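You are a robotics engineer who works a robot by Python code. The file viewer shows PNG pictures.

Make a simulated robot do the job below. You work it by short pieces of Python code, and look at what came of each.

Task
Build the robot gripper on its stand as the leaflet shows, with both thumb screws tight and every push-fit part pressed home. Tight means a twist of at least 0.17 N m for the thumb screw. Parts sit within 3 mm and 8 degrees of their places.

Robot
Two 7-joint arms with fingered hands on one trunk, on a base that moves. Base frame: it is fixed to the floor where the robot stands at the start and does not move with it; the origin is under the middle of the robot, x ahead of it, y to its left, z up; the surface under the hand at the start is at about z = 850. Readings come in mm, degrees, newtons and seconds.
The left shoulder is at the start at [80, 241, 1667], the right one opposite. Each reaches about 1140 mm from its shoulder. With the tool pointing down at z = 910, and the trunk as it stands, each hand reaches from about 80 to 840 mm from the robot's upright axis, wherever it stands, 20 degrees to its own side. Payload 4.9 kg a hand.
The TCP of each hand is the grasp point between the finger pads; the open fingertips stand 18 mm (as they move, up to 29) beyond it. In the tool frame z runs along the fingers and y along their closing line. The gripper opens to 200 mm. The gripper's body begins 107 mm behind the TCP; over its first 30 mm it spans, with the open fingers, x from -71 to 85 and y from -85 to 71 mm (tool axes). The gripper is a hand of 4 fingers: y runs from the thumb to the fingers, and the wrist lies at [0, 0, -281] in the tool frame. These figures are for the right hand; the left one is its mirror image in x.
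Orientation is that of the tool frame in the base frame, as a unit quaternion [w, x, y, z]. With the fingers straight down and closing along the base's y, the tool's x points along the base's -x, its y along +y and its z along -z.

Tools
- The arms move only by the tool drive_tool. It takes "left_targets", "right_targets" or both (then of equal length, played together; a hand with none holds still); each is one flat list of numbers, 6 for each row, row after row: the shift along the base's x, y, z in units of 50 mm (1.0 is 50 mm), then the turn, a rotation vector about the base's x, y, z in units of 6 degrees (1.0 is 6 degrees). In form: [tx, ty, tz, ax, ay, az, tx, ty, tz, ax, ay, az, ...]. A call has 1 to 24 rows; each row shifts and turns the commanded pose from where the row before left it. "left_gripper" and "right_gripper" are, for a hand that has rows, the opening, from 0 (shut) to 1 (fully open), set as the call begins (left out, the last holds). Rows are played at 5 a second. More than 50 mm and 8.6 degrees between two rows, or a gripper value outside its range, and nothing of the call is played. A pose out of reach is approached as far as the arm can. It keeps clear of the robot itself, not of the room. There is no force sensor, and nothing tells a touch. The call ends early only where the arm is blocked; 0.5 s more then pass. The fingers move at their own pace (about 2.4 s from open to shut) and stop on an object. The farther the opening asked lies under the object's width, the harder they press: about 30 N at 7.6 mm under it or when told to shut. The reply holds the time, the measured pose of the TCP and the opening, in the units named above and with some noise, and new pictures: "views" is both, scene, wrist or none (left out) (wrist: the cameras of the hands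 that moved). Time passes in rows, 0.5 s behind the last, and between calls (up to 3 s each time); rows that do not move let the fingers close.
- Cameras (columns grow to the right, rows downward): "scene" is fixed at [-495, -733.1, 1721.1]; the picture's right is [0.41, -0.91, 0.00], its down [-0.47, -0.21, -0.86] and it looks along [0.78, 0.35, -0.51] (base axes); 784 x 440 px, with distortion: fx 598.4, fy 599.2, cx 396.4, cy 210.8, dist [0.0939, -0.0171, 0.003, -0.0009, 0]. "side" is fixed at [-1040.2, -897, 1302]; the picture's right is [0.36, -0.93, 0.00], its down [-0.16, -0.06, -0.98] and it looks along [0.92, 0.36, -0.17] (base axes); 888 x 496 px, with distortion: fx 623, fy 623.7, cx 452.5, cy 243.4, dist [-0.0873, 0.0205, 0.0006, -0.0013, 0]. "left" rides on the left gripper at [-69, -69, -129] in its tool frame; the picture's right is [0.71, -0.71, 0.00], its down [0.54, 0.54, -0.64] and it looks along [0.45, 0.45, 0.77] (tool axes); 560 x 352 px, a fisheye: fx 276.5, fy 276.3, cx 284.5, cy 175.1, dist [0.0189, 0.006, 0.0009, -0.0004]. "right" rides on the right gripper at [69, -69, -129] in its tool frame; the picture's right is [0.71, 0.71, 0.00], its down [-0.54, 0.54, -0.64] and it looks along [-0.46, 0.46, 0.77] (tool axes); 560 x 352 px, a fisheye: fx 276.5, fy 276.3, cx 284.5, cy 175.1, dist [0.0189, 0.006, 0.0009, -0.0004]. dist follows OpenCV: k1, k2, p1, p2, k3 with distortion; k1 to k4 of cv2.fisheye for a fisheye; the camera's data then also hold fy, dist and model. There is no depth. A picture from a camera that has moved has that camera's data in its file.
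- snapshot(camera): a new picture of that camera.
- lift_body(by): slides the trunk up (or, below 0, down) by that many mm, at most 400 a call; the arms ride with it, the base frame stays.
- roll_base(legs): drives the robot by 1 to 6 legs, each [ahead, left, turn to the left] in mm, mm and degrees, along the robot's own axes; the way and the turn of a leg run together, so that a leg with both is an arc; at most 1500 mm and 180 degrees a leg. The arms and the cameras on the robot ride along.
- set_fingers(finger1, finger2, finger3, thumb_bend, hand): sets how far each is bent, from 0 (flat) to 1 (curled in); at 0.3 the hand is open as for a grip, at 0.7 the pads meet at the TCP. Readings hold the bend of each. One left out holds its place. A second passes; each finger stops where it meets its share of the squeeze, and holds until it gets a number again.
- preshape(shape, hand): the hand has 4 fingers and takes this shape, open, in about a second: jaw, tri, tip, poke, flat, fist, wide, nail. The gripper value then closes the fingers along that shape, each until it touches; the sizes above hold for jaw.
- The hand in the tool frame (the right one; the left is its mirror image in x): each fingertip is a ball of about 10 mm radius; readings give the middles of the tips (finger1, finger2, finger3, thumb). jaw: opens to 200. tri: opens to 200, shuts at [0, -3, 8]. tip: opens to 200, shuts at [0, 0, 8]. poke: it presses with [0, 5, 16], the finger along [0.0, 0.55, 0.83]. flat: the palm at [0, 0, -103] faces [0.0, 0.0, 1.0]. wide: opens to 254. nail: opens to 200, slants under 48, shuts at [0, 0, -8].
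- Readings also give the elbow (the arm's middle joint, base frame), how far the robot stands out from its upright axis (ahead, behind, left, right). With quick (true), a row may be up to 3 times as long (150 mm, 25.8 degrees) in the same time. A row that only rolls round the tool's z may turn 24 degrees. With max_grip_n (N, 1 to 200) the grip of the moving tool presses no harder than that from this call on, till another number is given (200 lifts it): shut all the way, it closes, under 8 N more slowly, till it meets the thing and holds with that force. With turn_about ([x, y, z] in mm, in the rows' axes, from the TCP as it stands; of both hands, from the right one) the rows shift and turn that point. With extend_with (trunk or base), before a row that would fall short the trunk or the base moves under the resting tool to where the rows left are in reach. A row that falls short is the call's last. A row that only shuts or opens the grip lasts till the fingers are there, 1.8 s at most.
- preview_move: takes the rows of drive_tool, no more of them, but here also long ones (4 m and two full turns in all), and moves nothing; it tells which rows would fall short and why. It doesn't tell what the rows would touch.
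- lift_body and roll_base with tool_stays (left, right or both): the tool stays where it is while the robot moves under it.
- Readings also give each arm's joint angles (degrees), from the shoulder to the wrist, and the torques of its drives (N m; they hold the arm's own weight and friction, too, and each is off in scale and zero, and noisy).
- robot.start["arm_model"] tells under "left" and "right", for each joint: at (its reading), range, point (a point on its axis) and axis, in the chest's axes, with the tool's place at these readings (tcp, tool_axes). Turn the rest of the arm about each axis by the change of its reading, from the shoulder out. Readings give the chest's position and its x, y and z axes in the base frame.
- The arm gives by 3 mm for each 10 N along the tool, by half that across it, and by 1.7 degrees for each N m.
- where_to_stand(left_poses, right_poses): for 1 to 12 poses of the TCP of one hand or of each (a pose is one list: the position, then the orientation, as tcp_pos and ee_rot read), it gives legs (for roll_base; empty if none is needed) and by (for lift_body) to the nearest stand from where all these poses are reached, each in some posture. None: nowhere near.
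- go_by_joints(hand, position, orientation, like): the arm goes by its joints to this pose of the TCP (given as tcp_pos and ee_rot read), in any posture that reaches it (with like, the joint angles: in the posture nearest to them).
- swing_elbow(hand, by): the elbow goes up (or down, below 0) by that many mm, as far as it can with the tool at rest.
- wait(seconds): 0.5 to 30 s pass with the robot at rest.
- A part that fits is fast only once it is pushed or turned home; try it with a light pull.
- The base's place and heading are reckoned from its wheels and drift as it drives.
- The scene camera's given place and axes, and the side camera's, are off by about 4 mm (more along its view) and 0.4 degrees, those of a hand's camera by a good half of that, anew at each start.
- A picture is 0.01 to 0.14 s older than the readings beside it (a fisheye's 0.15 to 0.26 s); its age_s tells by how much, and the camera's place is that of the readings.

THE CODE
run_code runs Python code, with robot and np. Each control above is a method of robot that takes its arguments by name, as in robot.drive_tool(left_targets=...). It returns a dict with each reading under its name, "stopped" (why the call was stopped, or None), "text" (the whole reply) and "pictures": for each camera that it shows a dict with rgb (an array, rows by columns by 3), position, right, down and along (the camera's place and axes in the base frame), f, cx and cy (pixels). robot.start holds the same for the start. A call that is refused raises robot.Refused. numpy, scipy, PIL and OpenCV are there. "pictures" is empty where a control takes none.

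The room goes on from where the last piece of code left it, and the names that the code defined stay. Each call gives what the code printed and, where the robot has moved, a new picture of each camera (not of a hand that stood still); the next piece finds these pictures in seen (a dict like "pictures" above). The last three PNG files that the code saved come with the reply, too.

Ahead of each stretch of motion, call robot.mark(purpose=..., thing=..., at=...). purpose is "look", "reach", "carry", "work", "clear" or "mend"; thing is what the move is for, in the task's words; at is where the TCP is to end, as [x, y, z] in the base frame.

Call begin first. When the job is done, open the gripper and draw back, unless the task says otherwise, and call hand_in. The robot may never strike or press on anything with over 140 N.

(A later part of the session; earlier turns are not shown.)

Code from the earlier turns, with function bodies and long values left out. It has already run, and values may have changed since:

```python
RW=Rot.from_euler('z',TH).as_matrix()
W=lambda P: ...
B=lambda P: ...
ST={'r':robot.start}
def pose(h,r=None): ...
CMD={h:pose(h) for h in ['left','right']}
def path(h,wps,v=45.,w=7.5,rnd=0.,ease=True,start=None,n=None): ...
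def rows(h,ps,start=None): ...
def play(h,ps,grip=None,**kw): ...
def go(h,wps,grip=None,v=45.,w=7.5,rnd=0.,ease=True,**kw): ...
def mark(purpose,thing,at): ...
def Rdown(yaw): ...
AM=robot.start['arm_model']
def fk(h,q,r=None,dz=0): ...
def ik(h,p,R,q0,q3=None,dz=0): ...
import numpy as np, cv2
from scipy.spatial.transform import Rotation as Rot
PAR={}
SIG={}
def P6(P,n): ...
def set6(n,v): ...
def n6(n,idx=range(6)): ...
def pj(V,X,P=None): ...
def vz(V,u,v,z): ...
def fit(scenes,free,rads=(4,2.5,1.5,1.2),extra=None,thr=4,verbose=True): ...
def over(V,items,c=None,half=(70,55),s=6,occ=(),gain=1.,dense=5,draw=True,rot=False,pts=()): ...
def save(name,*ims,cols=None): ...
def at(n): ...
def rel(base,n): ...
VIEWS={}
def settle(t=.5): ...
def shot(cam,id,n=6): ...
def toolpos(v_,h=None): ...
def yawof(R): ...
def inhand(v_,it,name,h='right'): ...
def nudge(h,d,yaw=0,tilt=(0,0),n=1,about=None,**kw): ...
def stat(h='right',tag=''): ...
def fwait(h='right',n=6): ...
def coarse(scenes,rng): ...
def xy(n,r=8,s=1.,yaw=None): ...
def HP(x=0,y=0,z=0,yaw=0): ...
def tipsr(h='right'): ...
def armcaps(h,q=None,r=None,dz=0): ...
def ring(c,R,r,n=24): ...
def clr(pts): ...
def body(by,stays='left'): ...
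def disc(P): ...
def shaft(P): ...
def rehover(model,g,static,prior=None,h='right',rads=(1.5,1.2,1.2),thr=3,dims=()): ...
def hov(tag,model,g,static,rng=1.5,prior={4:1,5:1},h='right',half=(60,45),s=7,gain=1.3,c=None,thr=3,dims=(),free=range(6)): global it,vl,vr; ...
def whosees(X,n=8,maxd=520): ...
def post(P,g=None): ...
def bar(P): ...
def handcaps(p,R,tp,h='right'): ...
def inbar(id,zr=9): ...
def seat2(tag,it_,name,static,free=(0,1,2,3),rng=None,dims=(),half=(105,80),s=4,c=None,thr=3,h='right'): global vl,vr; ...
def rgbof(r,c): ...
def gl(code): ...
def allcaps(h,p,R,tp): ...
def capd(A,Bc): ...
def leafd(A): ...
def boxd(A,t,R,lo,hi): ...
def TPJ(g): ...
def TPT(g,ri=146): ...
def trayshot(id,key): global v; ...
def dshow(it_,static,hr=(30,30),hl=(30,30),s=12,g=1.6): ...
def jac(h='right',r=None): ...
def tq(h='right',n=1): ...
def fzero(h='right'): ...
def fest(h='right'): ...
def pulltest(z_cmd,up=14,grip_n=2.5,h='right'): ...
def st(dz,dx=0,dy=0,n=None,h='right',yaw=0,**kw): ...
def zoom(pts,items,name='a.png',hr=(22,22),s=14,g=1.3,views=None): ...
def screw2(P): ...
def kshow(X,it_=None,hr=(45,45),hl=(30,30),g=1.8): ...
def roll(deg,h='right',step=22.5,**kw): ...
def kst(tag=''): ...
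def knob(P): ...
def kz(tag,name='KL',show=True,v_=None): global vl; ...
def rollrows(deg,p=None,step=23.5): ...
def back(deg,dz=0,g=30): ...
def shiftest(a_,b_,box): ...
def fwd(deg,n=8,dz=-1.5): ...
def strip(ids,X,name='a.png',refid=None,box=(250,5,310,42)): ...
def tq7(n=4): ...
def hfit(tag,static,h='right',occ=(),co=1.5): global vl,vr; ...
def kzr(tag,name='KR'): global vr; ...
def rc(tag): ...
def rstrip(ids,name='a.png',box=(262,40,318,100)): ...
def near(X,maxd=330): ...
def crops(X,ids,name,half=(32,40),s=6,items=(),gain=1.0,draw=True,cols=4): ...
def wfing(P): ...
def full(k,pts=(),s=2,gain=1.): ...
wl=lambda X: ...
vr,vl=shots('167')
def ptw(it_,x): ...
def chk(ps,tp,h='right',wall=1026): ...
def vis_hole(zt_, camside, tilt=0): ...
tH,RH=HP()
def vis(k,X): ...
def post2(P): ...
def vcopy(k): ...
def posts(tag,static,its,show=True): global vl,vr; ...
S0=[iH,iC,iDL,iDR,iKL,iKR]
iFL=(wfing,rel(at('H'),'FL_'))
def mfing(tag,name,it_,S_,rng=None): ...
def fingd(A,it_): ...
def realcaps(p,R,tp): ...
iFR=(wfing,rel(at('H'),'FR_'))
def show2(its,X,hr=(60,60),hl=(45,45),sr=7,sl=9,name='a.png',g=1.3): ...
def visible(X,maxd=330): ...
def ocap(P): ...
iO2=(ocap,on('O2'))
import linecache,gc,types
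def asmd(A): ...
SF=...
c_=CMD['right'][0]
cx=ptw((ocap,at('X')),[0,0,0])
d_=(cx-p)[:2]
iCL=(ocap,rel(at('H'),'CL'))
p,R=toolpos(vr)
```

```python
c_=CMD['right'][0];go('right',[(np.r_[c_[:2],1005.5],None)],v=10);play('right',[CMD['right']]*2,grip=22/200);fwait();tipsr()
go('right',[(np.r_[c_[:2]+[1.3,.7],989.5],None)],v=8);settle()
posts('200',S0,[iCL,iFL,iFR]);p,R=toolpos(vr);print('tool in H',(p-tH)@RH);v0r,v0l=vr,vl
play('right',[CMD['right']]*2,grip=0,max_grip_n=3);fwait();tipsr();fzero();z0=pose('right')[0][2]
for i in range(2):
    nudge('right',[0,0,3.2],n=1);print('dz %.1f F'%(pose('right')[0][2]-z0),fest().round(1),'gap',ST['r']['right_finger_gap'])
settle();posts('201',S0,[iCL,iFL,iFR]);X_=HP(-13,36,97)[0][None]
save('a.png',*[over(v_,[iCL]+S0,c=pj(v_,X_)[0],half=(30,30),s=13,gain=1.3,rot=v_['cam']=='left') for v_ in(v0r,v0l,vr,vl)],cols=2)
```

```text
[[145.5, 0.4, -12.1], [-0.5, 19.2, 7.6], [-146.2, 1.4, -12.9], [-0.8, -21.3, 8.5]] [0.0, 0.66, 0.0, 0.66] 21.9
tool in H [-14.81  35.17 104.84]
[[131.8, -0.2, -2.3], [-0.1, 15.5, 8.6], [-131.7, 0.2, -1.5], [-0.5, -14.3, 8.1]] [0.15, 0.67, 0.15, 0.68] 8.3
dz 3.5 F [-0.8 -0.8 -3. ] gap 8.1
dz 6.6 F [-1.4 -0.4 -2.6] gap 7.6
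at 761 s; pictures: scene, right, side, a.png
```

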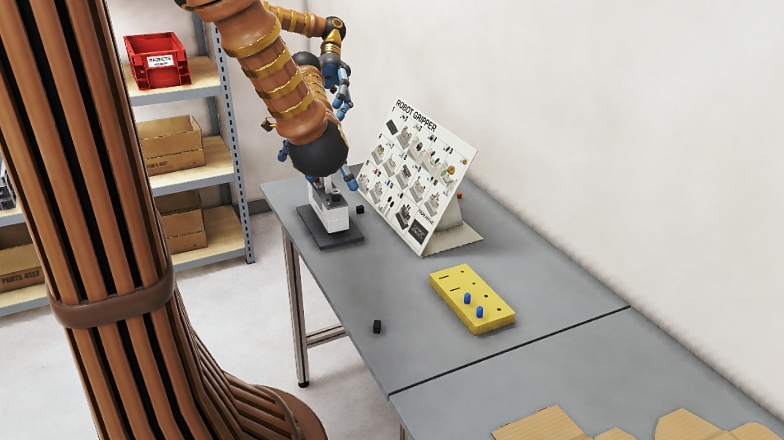

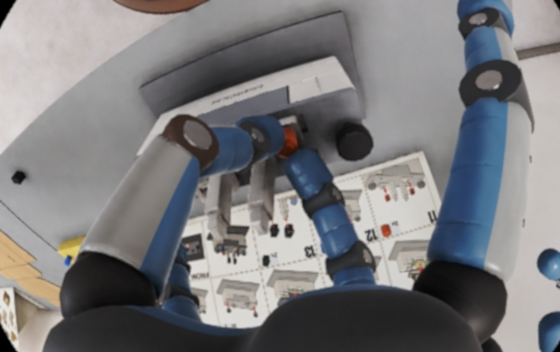

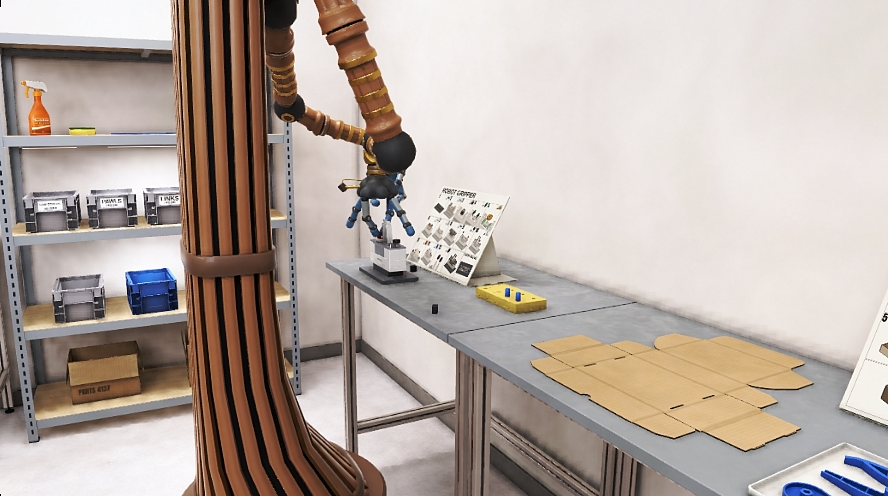

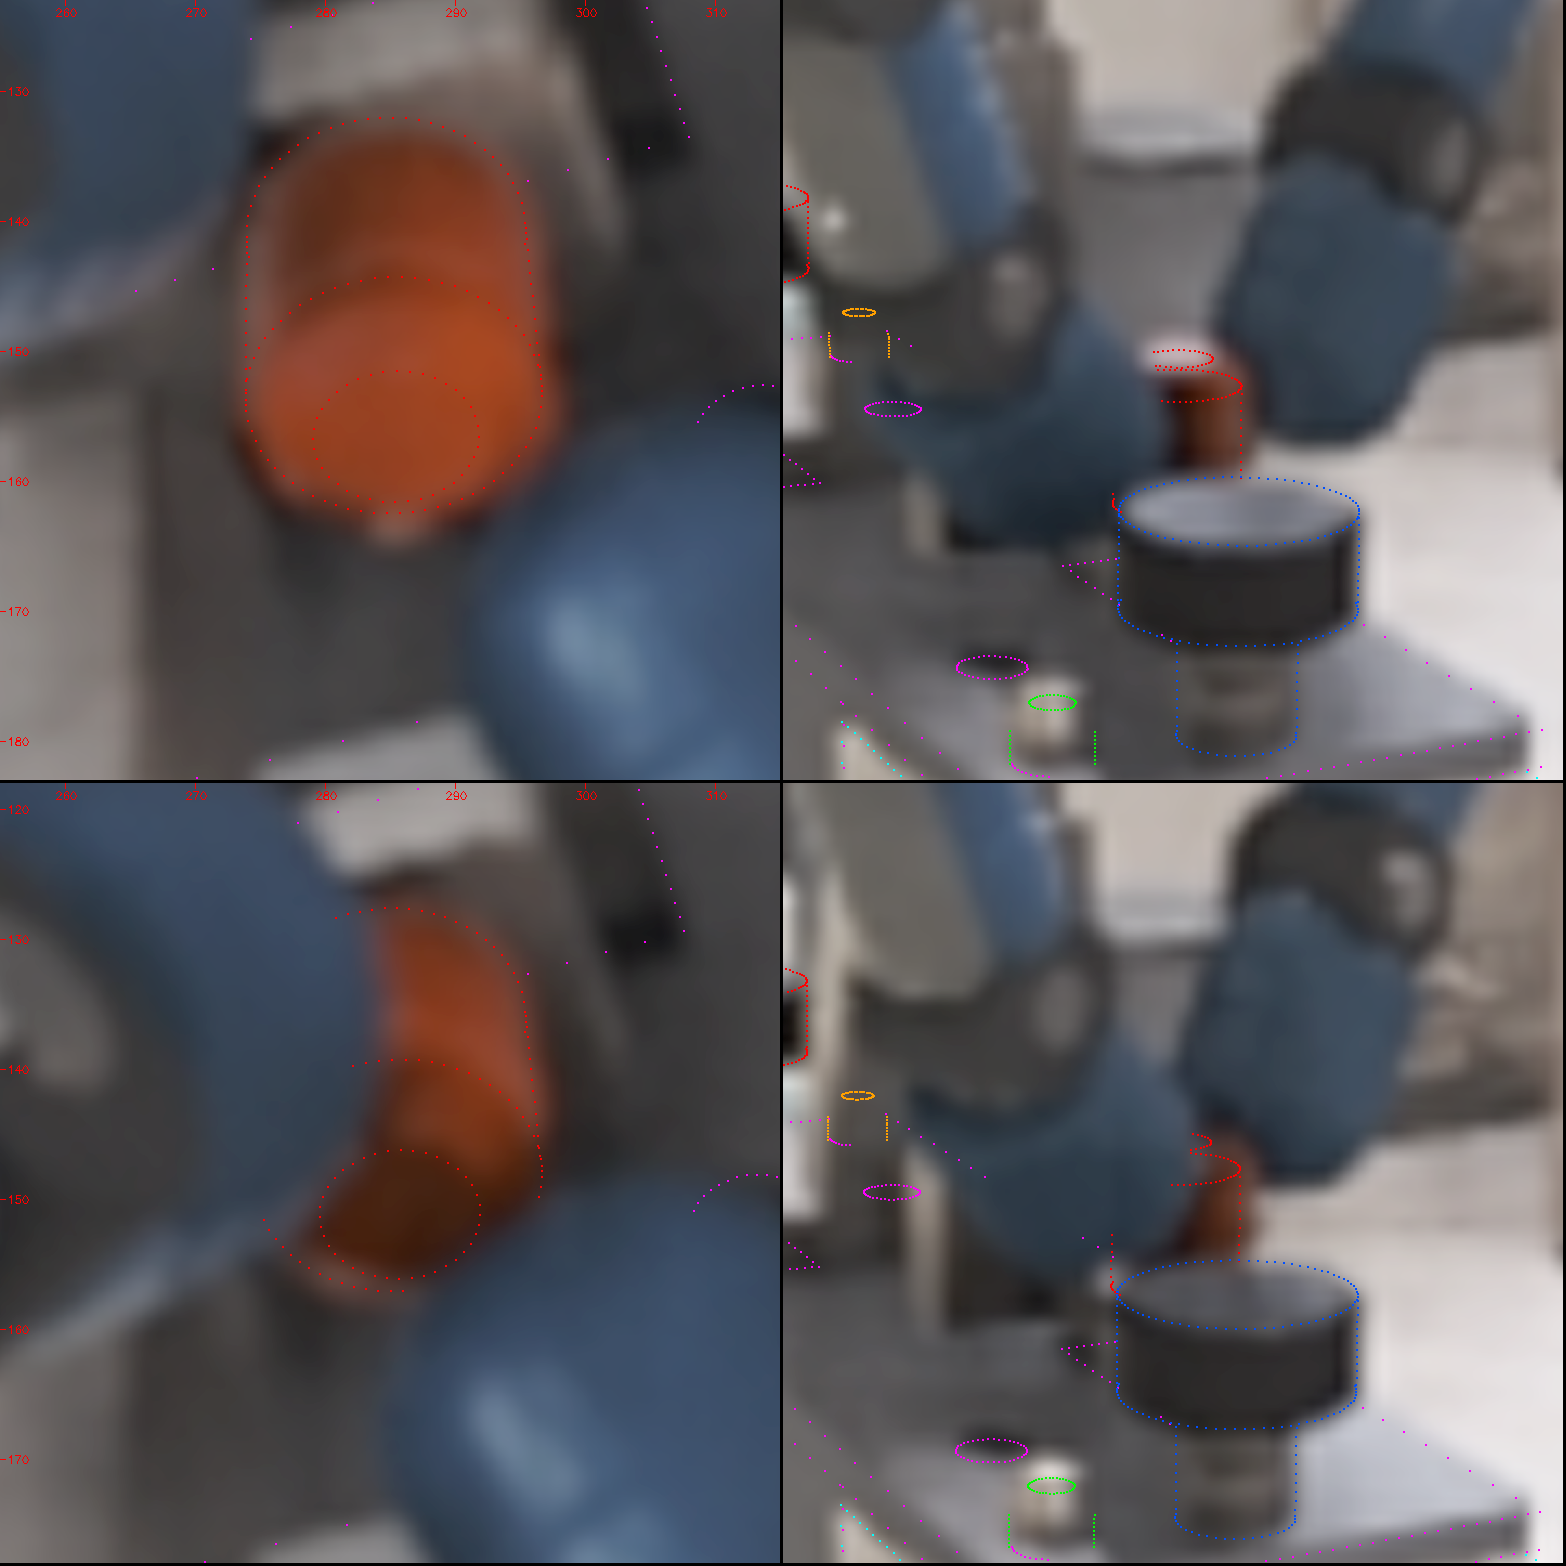

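```python
c_=CMD['right'][0];play('right',[CMD['right']],grip=22/200);go('right',[(np.r_[c_[:2],1007],None)],v=10);fwait()
posts('202',S0,[iCL,iFL,iFR])
coarse([(vr,[iFL],S0+[iCL]),(vl,[iFL],S0+[iCL])],{'FL_.4':(4,.75),'FL_.5':(3,.75)})
fit([(vr,[iFL],S0+[iCL,iFR]),(vl,[iFL],S0+[iCL,iFR])],n6('FL_'),rads=(2,1.5,1.2),thr=2.5,verbose=False);print('FL',P6(PAR,'FL_'))
for t_ in['198','200','202']:
    a_,b_=VIEWS['R'+t_],VIEWS['L'+t_];set6('CL',[-13.9,36.2,84.8,0,0,0])
    fit([(a_,[iCL],S0),(b_,[iCL],S0)],n6('CL',(0,1,2)),rads=(1.8,1.3,1.2),thr=3,verbose=False);print(t_,P6(PAR,'CL'))
show2([iCL,iFL,iFR]+S0,HP(-13,33,100)[0],hr=(40,35),hl=(30,30),sr=12,sl=14)
```

```text
FL [-13.94  36.88  77.57   0.29   2.2    0.95]
198 [-14.23  35.55  85.2    0.     0.     0.  ]
200 [-13.98  36.77  85.74   0.     0.     0.  ]
202 [-13.77  36.49  84.89   0.     0.     0.  ]
at 764 s; pictures: scene, right, side, a.png
```

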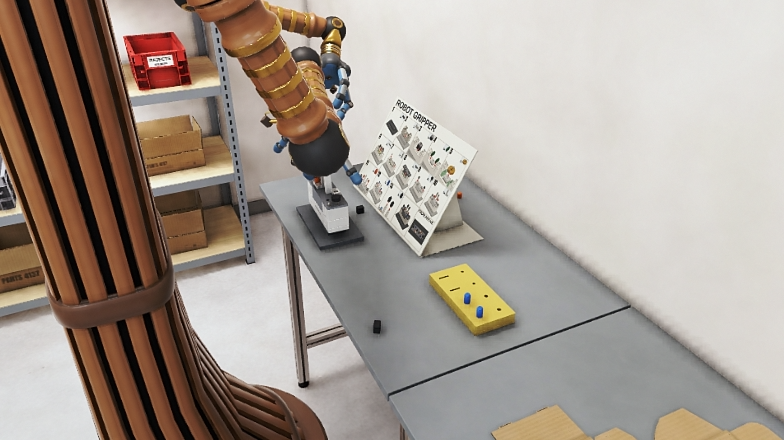

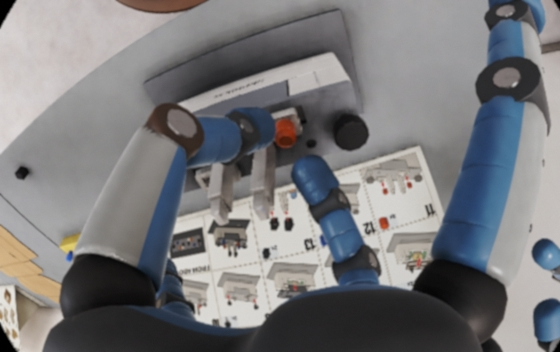

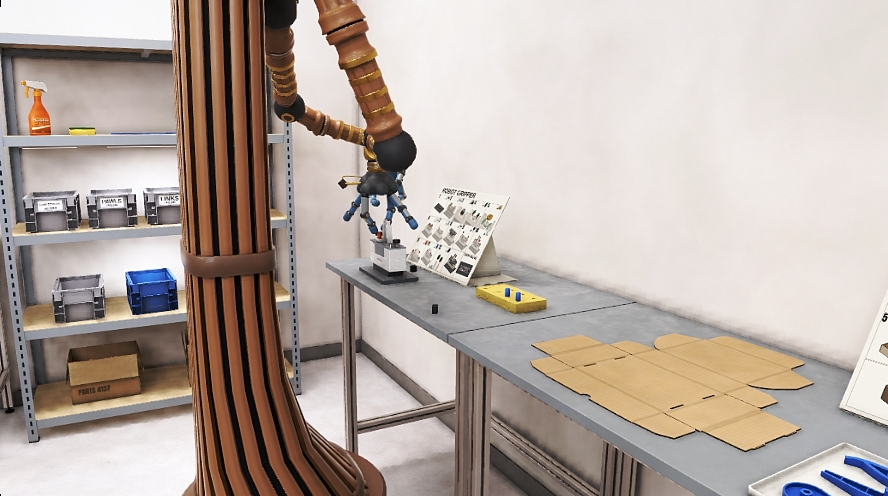

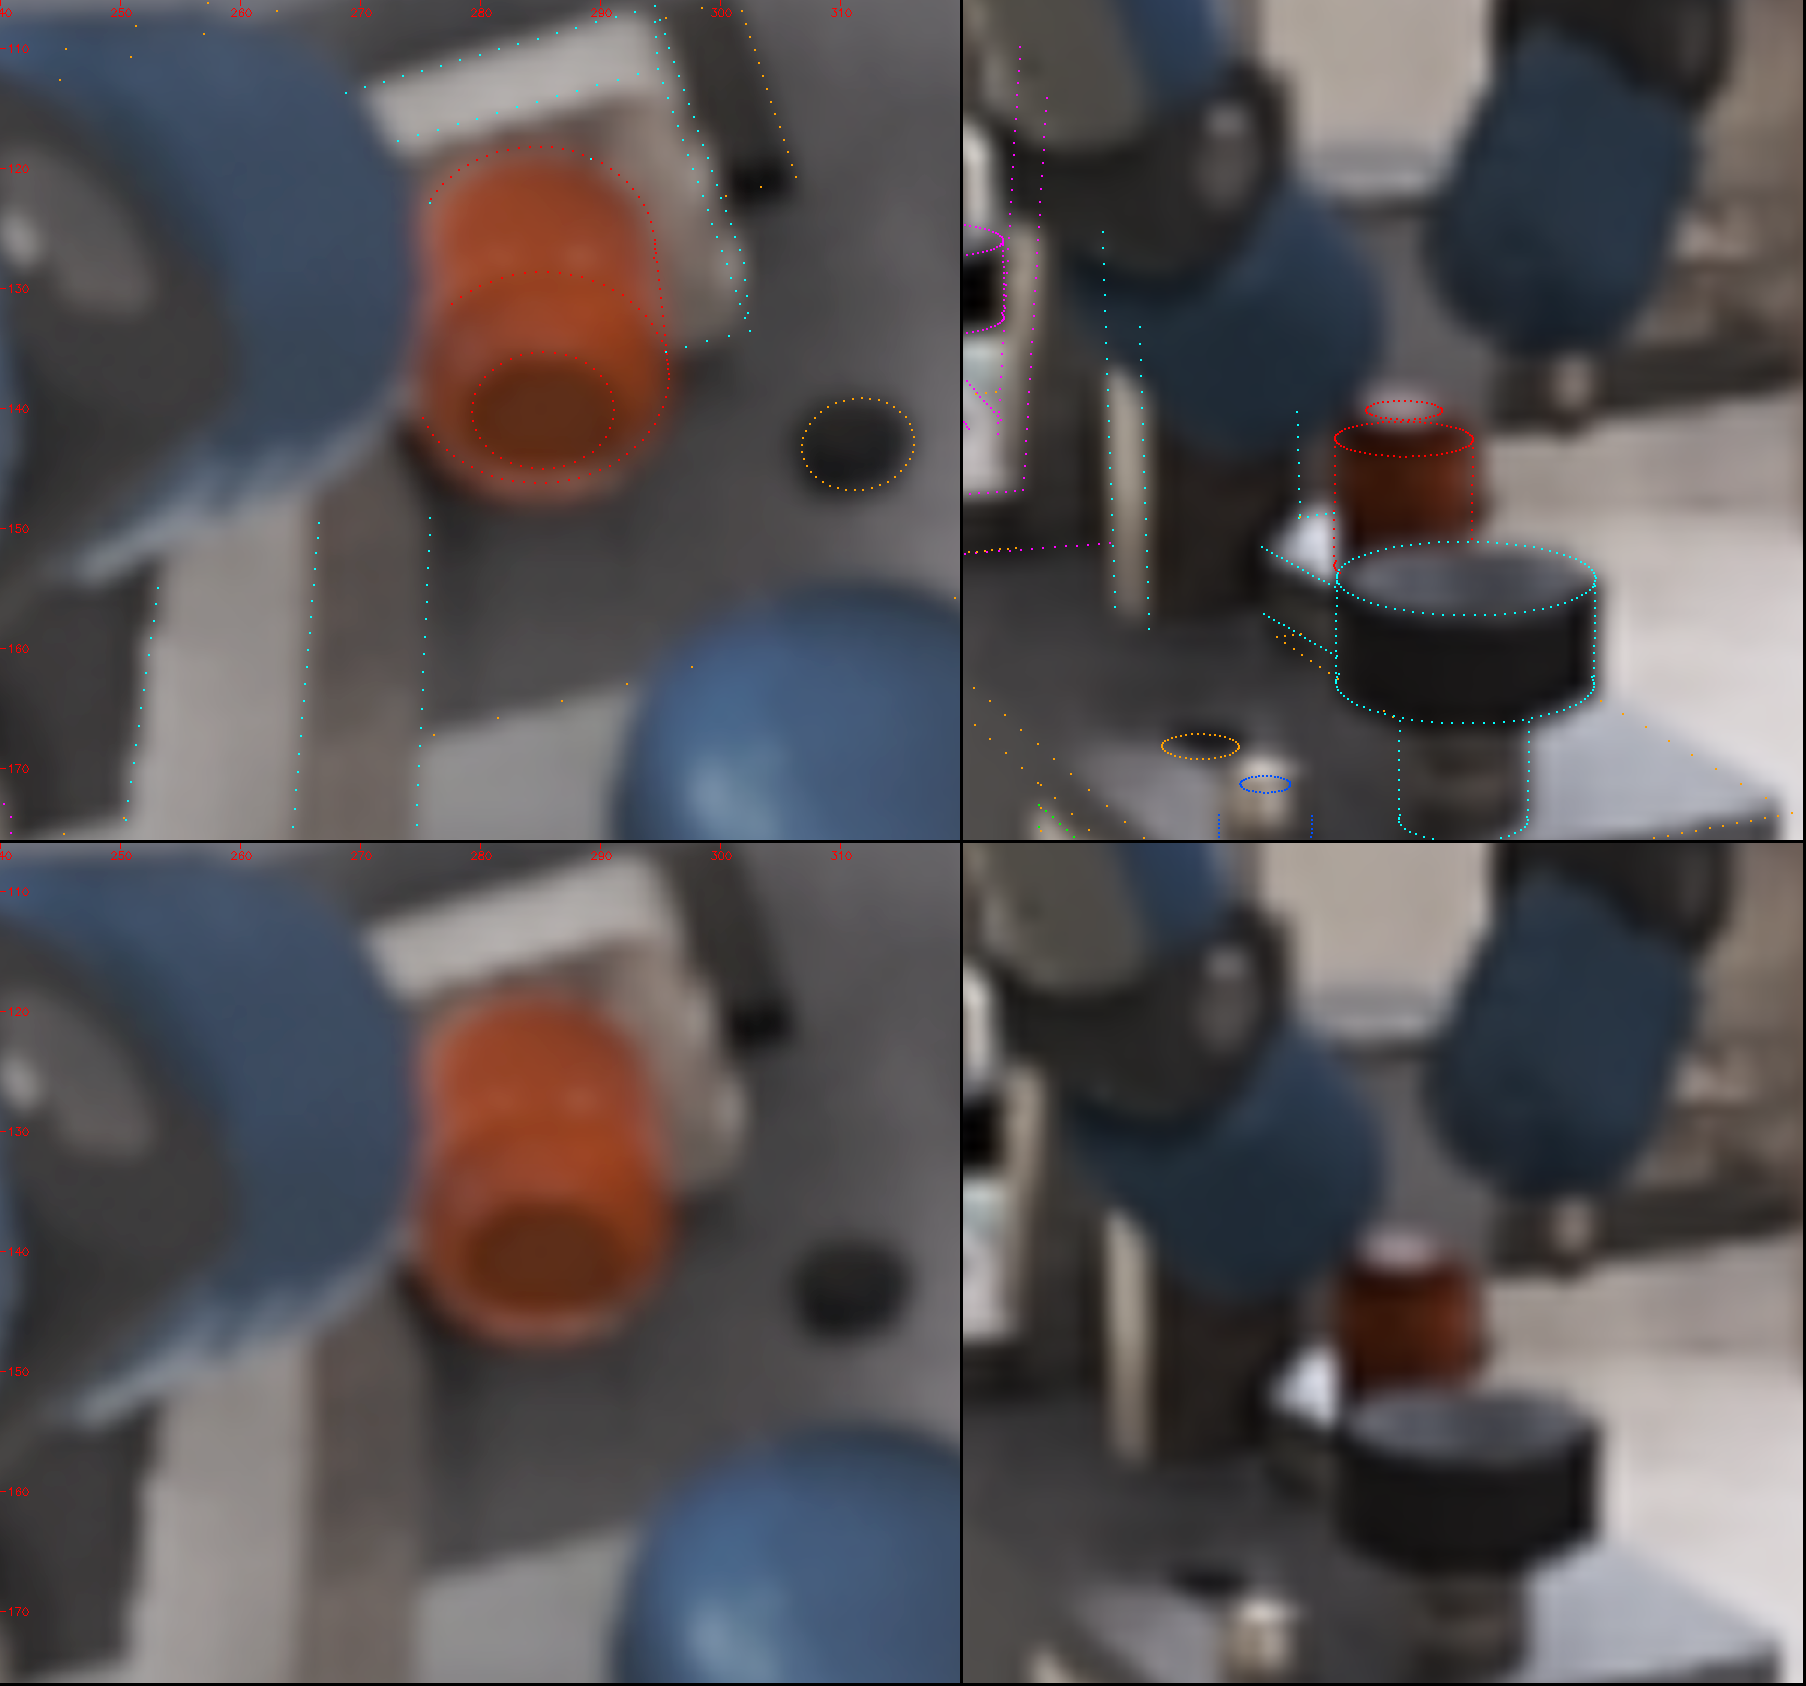

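```python
o2=ptw(iO2,[0,0,0]);print(o2)
qr=np.array(ST['r']['right_joint angles']);ql=np.array(ST['r']['left_joint angles']);print(qr,ql)
for dz in(-190,-215,-240,-270):
    for q3 in(-150,-120,-90):
        q,e=ik('right',o2+[0,0,18],Rdown(-12),qr,q3=q3,dz=dz);pts=fk('right',q,dz=dz)[2];print('R',dz,q.round(0),'err %.1f clr %.0f'%(e,clr(pts)),pts[3].round(0))
    q,e=ik('left',*CMD['left'],ql,q3=ql[2],dz=dz);print('   left stays',q.round(0),round(e,1),fk('left',q,dz=dz)[2][3].round(0))
print(np.array(AM['right']['range']).tolist())
for dz in(0,-40,-70):
    q,e=ik('left',o2+[0,0,18],Rdown(12),ql,dz=dz);pts=fk('left',q,dz=dz)[2];print('L',dz,q.round(0),'err %.1f clr %.0f'%(e,clr(pts)),pts[3].round(0))
print(robot.where_to_stand(right_poses=[[*map(float,B(o2+[0,0,18])),*map(float,np.roll(Rot.from_matrix(RW@Rdown(-12)).as_quat(),1))]])['text'])
```

```text
[936.12 439.28 851.19]
[  4.4  23.5 -79.7  95.6  21.1 -97.9  52.3] [-101.6  -53.6   81.2   73.3  104.9  -98.1 -162.5]
R -190 [ -25.   72. -147.   11.  145.  -61.   43.] err 5.8 clr 28 [ 582.  256. 1309.]
R -190 [ -23.   70. -120.   11.  116.  -63.   45.] err 5.8 clr 28 [ 582.  256. 1309.]
R -190 [-22.  68. -90.  11.  86. -66.  46.] err 5.8 clr 28 [ 582.  256. 1309.]
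   left stays [ -97.  -66.   86.   93.  118. -100. -146.] 0.5 [ 315.  943. 1290.]
R -215 [ -25.   74. -147.   11.  145.  -64.   43.] err 2.1 clr 28 [ 587.  258. 1296.]
R -215 [ -23.   72. -120.   11.  117.  -66.   45.] err 2.1 clr 28 [ 587.  258. 1296.]
R -215 [-22.  69. -90.  11.  86. -69.  46.] err 2.1 clr 28 [ 587.  258. 1296.]
   left stays [ -97.  -66.   88.   94.  119. -102. -143.] 0.8 [ 313.  944. 1267.]
R -240 [ -22.   80. -147.   21.  143.  -62.   46.] err 0.0 clr 34 [ 608.  245. 1313.]
R -240 [ -19.   76. -120.   21.  114.  -66.   50.] err 0.0 clr 32 [ 610.  232. 1300.]
R -240 [-17.  71. -90.  21.  83. -72.  51.] err 0.0 clr 27 [ 606.  226. 1282.]
   left stays [ -97.  -66.   91.   96.  120. -104. -141.] 1.2 [ 313.  945. 1244.]
R -270 [ -20.   85. -147.   31.  142.  -60.   50.] err 0.0 clr 39 [ 624.  231. 1327.]
R -270 [ -15.   80. -120.   31.  112.  -66.   55.] err 0.0 clr 34 [ 628.  206. 1301.]
R -270 [-13.  72. -90.  31.  81. -75.  56.] err 0.0 clr 24 [ 622.  194. 1264.]
   left stays [ -97.  -66.   95.   97.  121. -106. -138.] 1.6 [ 314.  946. 1216.]
[[-107.0, 107.0], [-66.0, 124.0], [-147.0, 147.0], [2.0, 147.0], [-164.0, 164.0], [-115.0, 115.0], [-172.0, 172.0]]
L 0 [-107.  -11.   90.   81.   10.  -44.   28.] err 107.3 clr 114 [ 282.  610. 1227.]
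L -40 [-107.  -12.   90.   85.   10.  -48.   29.] err 107.1 clr 107 [ 284.  617. 1188.]
L -70 [-107.  -12.   90.   88.   11.  -51.   29.] err 107.1 clr 103 [ 286.  623. 1160.]
legs: [[150.0, 150.0, 0.0]]
by: -200.0
at 764 s; pictures: scene, side
```

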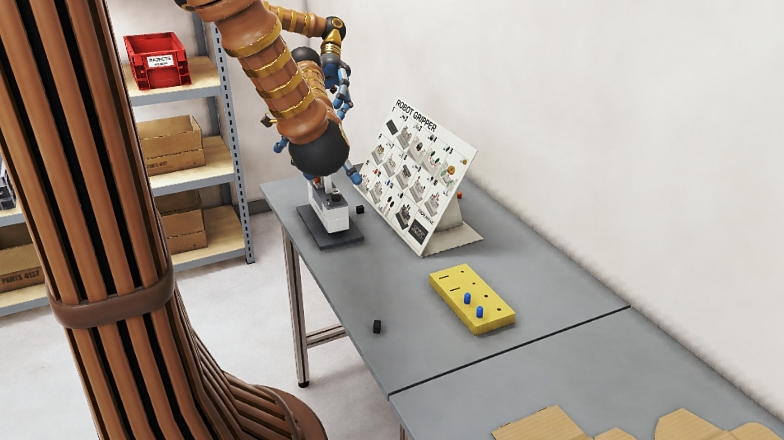

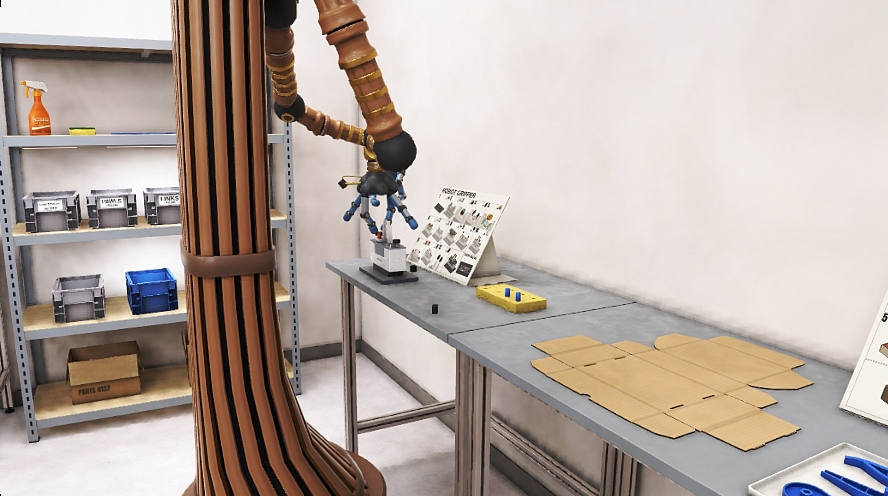

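```python
print('shelf leg',vz(VIEWS['sc141'],247,262,0))
R2=Rdown(-12);c0=CMD['right'][0];tp=TPT(22);top=np.r_[o2[:2]+[-1,-3],1168]
ps=path('right',[(np.r_[c0[:2],1062],None),([600,470,1130],Rdown(12)),([740,450,1172],Rdown(-2)),(top,R2)],rnd=1.,v=44)
m=chk(ps,tp);ma=min(asmd(allcaps('right',*x,tp)) for x in ps);print(ma,len(ps))
chk([(top-[0,0,d],R2) for d in range(0,301,20)],tp)
print(robot.preview_move(right_targets=rows('right',ps))['text'])
if m[0]>15 and m[2]>15 and ma>3:
    mark('reach','orange cap',o2+[0,0,18]);play('right',ps);stat();print(ST['r']['right_joint angles'])
    q=np.array(ST['r']['right_joint angles']);print('clr after riding down',clr(fk('right',q,dz=-250)[2]))
```

```text
shelf leg [ 479.63 1601.57    0.  ]
clear leaflet 34 wall 17 other hand 37
10.004886223210788 14
clear leaflet 34 wall 17 other hand 221
every row is in reach
right fingertips at the last pose, as now bent (base frame): [[1113.0, -173.0, 1181.0], [1011.0, -280.0, 1160.0], [884.0, -354.0, 1181.0], [986.0, -248.0, 1160.0]]
 t 767.3 cmd [ 935.12  436.28 1168.  ] err [-0.91  3.77 -1.1 ] rot [-0.1  0.2  0.3] gap 22.1 tq [ 0.87 44.66  6.43  5.48 -0.34 -0.2  -0.23]
[-14.3, 61.1, -46.0, 39.9, 39.0, -91.0, 53.1]
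clr after riding down 47.78104939702217
at 767 s; pictures: scene, right, side
```

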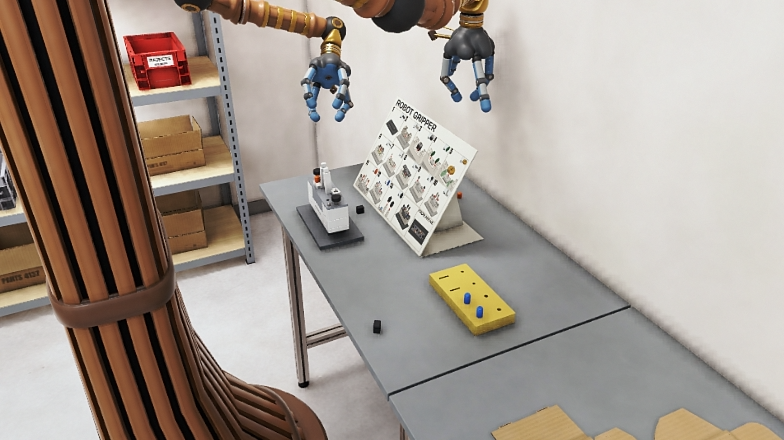

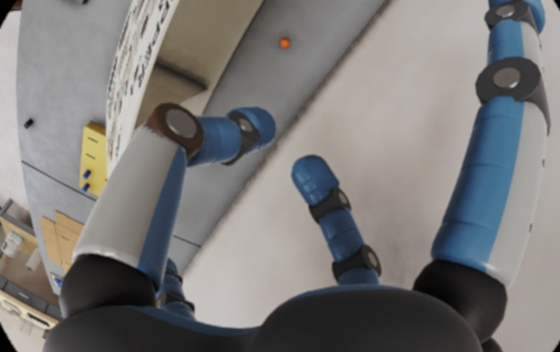

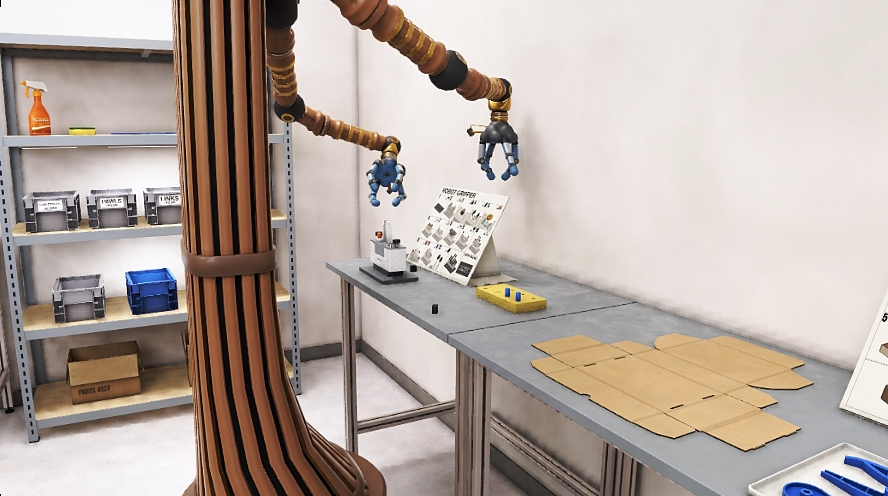

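```python
q=np.array(ST['r']['right_joint angles'])
for dz in(-235,-250):
    for q3 in(-46,-70,-100):
        q_,e=ik('right',o2+[0,0,18],R2,q,q3=q3,dz=dz);pts=fk('right',q_,dz=dz)[2];print(dz,q_.round(0),'err %.1f clr %.0f'%(e,clr(pts)),pts[3].round(0))
print(fk('right',q)[2][3])
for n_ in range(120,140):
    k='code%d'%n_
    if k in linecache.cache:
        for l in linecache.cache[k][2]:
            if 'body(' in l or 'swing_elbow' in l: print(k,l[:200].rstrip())
```

```text
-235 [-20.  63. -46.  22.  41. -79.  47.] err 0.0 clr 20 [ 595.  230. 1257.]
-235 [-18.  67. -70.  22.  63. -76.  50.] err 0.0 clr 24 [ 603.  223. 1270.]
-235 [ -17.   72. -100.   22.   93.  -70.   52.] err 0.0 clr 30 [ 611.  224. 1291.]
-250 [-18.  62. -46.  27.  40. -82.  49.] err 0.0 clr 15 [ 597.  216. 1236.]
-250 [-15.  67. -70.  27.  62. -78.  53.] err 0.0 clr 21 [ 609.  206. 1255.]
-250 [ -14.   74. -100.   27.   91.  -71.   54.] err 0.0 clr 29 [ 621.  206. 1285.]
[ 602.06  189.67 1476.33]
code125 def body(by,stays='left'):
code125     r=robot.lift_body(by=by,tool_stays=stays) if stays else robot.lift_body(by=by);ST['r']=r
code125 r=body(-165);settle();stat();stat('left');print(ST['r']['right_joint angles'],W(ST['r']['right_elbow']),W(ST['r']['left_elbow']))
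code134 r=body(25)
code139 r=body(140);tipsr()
at 767 s; pictures: none, as the robot has not moved
```

```python
r=body(-238);settle();stat();stat('left');print(ST['r']['right_joint angles'],ST['r']['left_joint angles'],W(ST['r']['left_elbow']))
v=shot('right','R203');coarse([(v,[iO2])],xy('O2',5,.5));fit([(v,[iO2])],n6('O2',(0,1)),rads=(2,1.3),thr=3,verbose=False);p,R=toolpos(v);print(P6(PAR,'O2'),'tool-cmd',p-CMD['right'][0],'cap-tool',ptw(iO2,[0,0,18])-p,'clr',clr(fk('right',np.array(ST['r']['right_joint angles']))[2]))
save('a.png',over(v,[iO2],c=(283,115),half=(50,40),s=9,gain=1.3))
```

```text
None [303.2, 139.9, 1428.3] {'left': array([-0.9, -0.1,  0.9]), 'right': array([  -0.1,   -0.3, -237.8])}
 t 771.8 cmd [935.12 436.28 930.  ] err [-1.17  3.29 -1.3 ] rot [0.  0.3 0.3] gap 22.1 tq [ 0.65 45.68  7.03  5.34 -0.28 -0.14 -0.26]
 t 771.8 cmd [ 622.28  690.6  1089.99] err [-0.54 -0.76 -1.09] rot [-0.1  0.4 -0.1] gap 70.5 tq [  2.2  -25.81  10.54   5.17   1.4   -0.35   0.1 ]
[-13.9, 61.6, -47.8, 39.8, 40.7, -90.6, 53.5] [-96.5, -65.8, 91.4, 96.3, 120.0, -104.2, -140.6] [ 309.92  940.57 1244.  ]
[935.51 440.11   0.     0.     0.     0.  ] tool-cmd [-1.05  2.99 -1.03] cap-tool [  1.44   0.84 -59.78] clr 60.386966775933885
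at 772 s; pictures: scene, right, side, a.png
```

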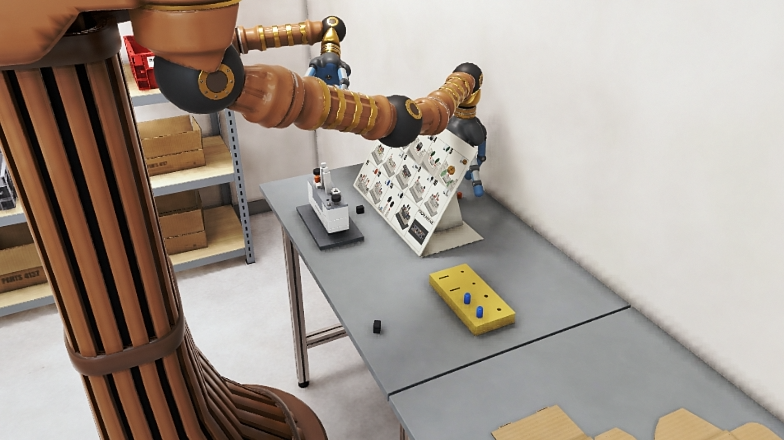

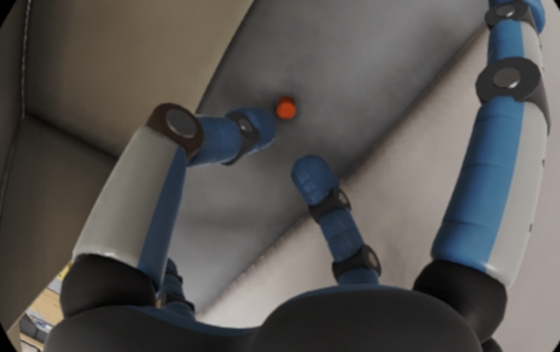

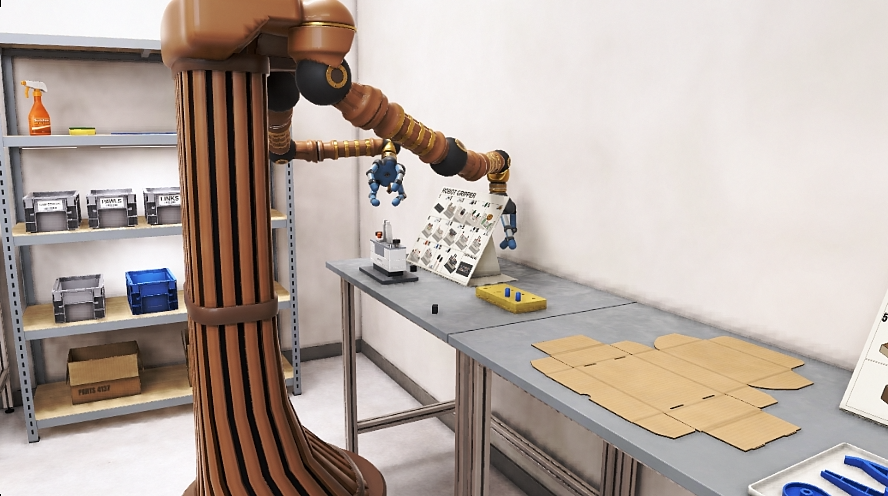

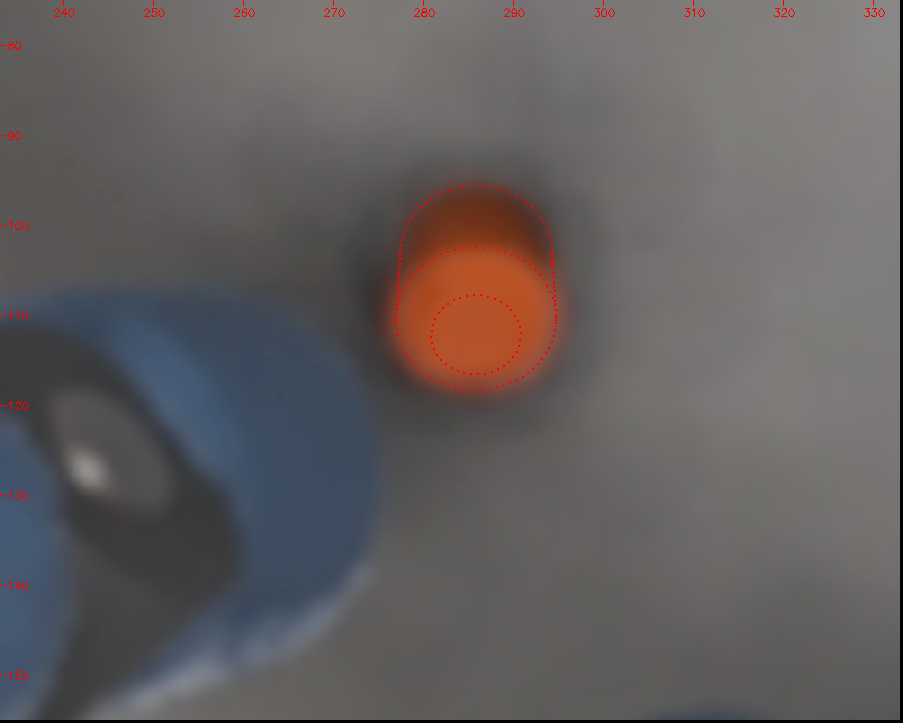

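```python
c_=CMD['right'][0]+[1.4,.8,0]
go('right',[(np.r_[c_[:2],895],None),(np.r_[c_[:2],872.5],None)],v=14);settle();fzero();stat();print('clr',clr(fk('right',np.array(ST['r']['right_joint angles']))[2]),ST['r']['right_joint angles'])
st(-2.5);settle();print(fest())
v=shot('right','R204');tp=np.array(ST['r']['right_fingertips']);z0=toolpos(v)[0][2];print(z0,pose('right')[0][2])
for z_ in(z0,869.6):
    set6('v_R204',[0,0,z_-z0,0,0,0]);coarse([(v,[iO2])],xy('O2',4,.5));fit([(v,[iO2])],n6('O2',(0,1)),rads=(2,1.3),thr=3,verbose=False);p,R=toolpos(v);mid=p+R@(tp[1]+tp[3])/2
    print(round(z_,1),P6(PAR,'O2')[:2],'in tool',(ptw(iO2,[0,0,10])-mid)@R)
save('a.png',over(v,[iO2],c=(283,145),half=(45,40),s=9,gain=1.3))
```

```text
t 774.6 cmd [936.52 437.08 872.5 ] err [-2.51  3.2  -1.5 ] rot [-0.1  0.2  0.3] gap 22.1 tq [ 1.03 46.11  5.47  5.31 -0.31 -0.21 -0.24]
clr 19.00010896230463 [-18.5, 62.1, -46.6, 27.2, 40.5, -82.0, 49.4]
cmdz 870.0 z 868.8 yield -1.2 F [ 0.2 -0.3  3.1] gap 22.5 xyerr [-1.5  2.3]
[ 0.48 -0.63  3.66]
866.8424701950315 868.7
866.8 [934.82 440.39] in tool [ 0.45  0.17 -2.69]
869.6 [935.81 438.88] in tool [-0.82  1.47  0.06]
at 776 s; pictures: scene, right, side, a.png
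```

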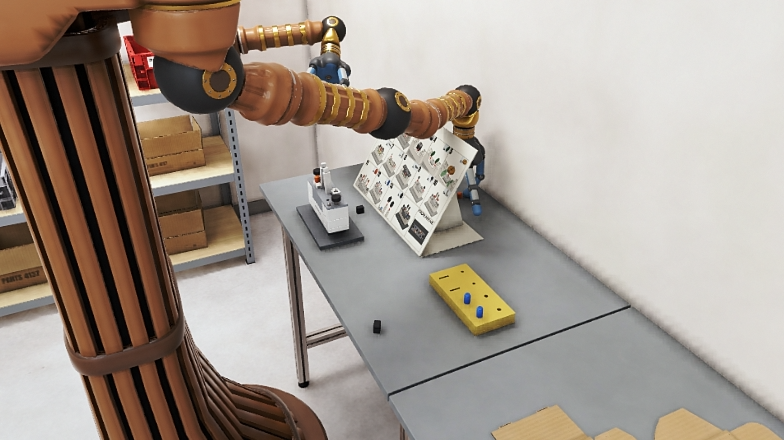

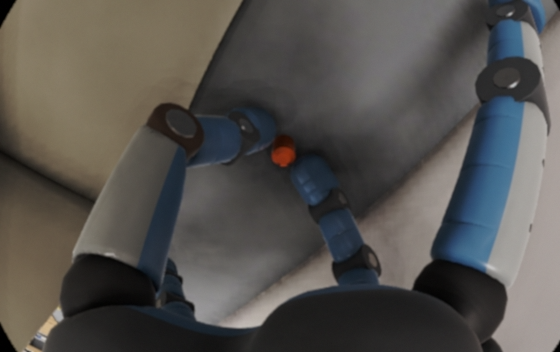

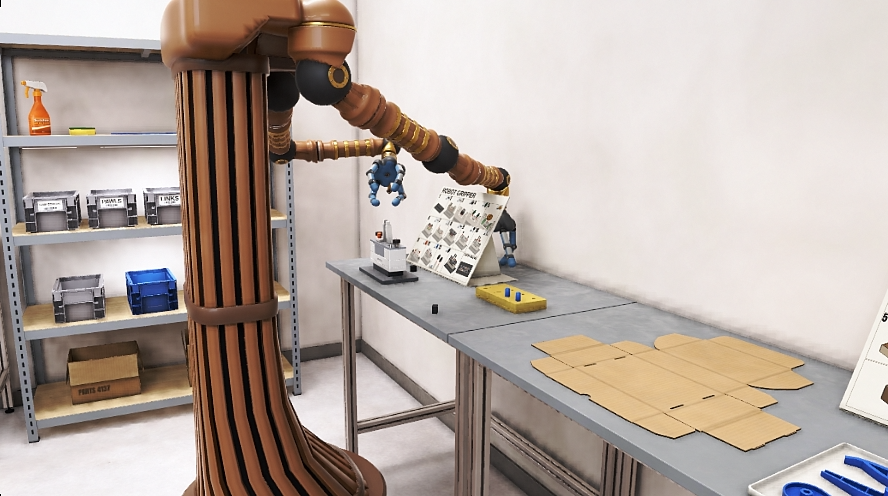

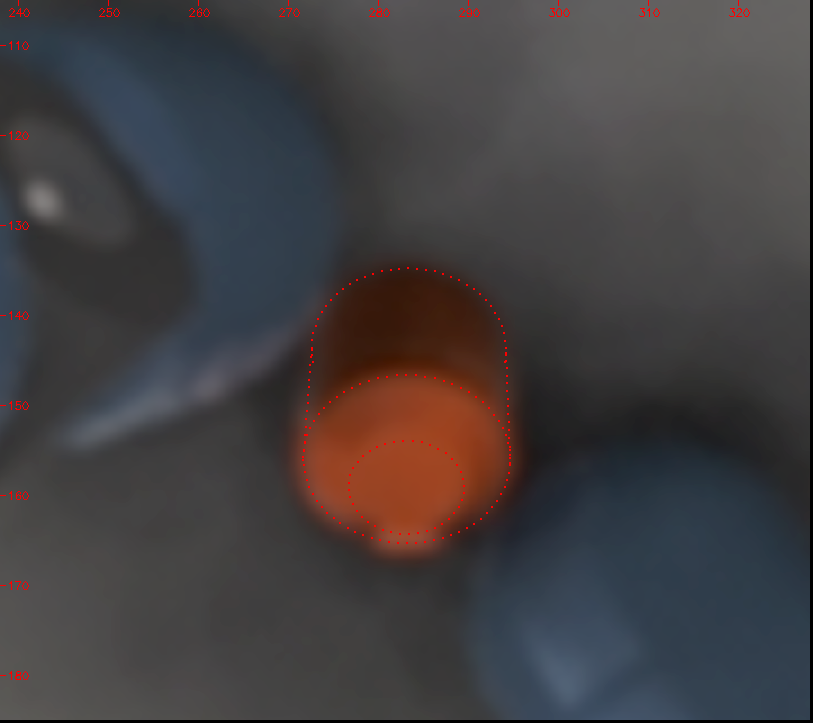

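```python
nudge('right',[.4,0,1.2],n=2,grip=0,max_grip_n=6);fwait();tipsr();print(fest())
mark('carry','orange cap',HP(13.9,-36.8,105)[0])
go('right',[(CMD['right'][0]+[0,0,20],None)],v=8);go('right',[(CMD['right'][0]+[0,0,40],None)],v=20,ease=False);settle();tipsr()
v2=shot('right','R205');iX=(ocap,at('X'));p,R=toolpos(v2);set6('X',[*(p+R@[0,1,17.5]),0,0,0]);SIG['X.2']=(PAR['X.2'],.3)
for i in(4,5): SIG['X.%d'%i]=(0,2)
coarse([(v2,[iX])],xy('X',3,.5));fit([(v2,[iX])],n6('X',(0,1,2,4,5)),rads=(1.8,1.3),thr=3,verbose=False);print(P6(PAR,'X'))
for n_ in n6('X'): SIG.pop(n_,None)
inhand(v2,iX,'gO');tp=ST['r']['right_fingertips'];Xyaw=PAR['X.3']-yawof(R)
save('a.png',over(v2,[iX],c=(283,150),half=(30,30),s=12,gain=1.4),over(v2,[iX],c=(283,150),half=(30,30),s=12,gain=1.4,draw=False))
```

```text
[[116.4, -0.4, 5.8], [0.1, 14.6, 7.2], [-116.4, 0.1, 5.7], [-0.4, -14.8, 8.4]] [0.26, 0.69, 0.26, 0.67] 11.6
[ 0.32 -0.35  0.52]
[[116.4, -0.4, 5.8], [0.1, 14.6, 7.2], [-116.4, 0.1, 5.7], [-0.4, -14.8, 8.4]] [0.26, 0.69, 0.26, 0.67] 11.6
[936.1  438.53 912.17   0.     1.25   0.05]
gO [ -0.57  -0.17 -17.49  11.72   1.34   0.06]
at 782 s; pictures: scene, right, side, a.png
```

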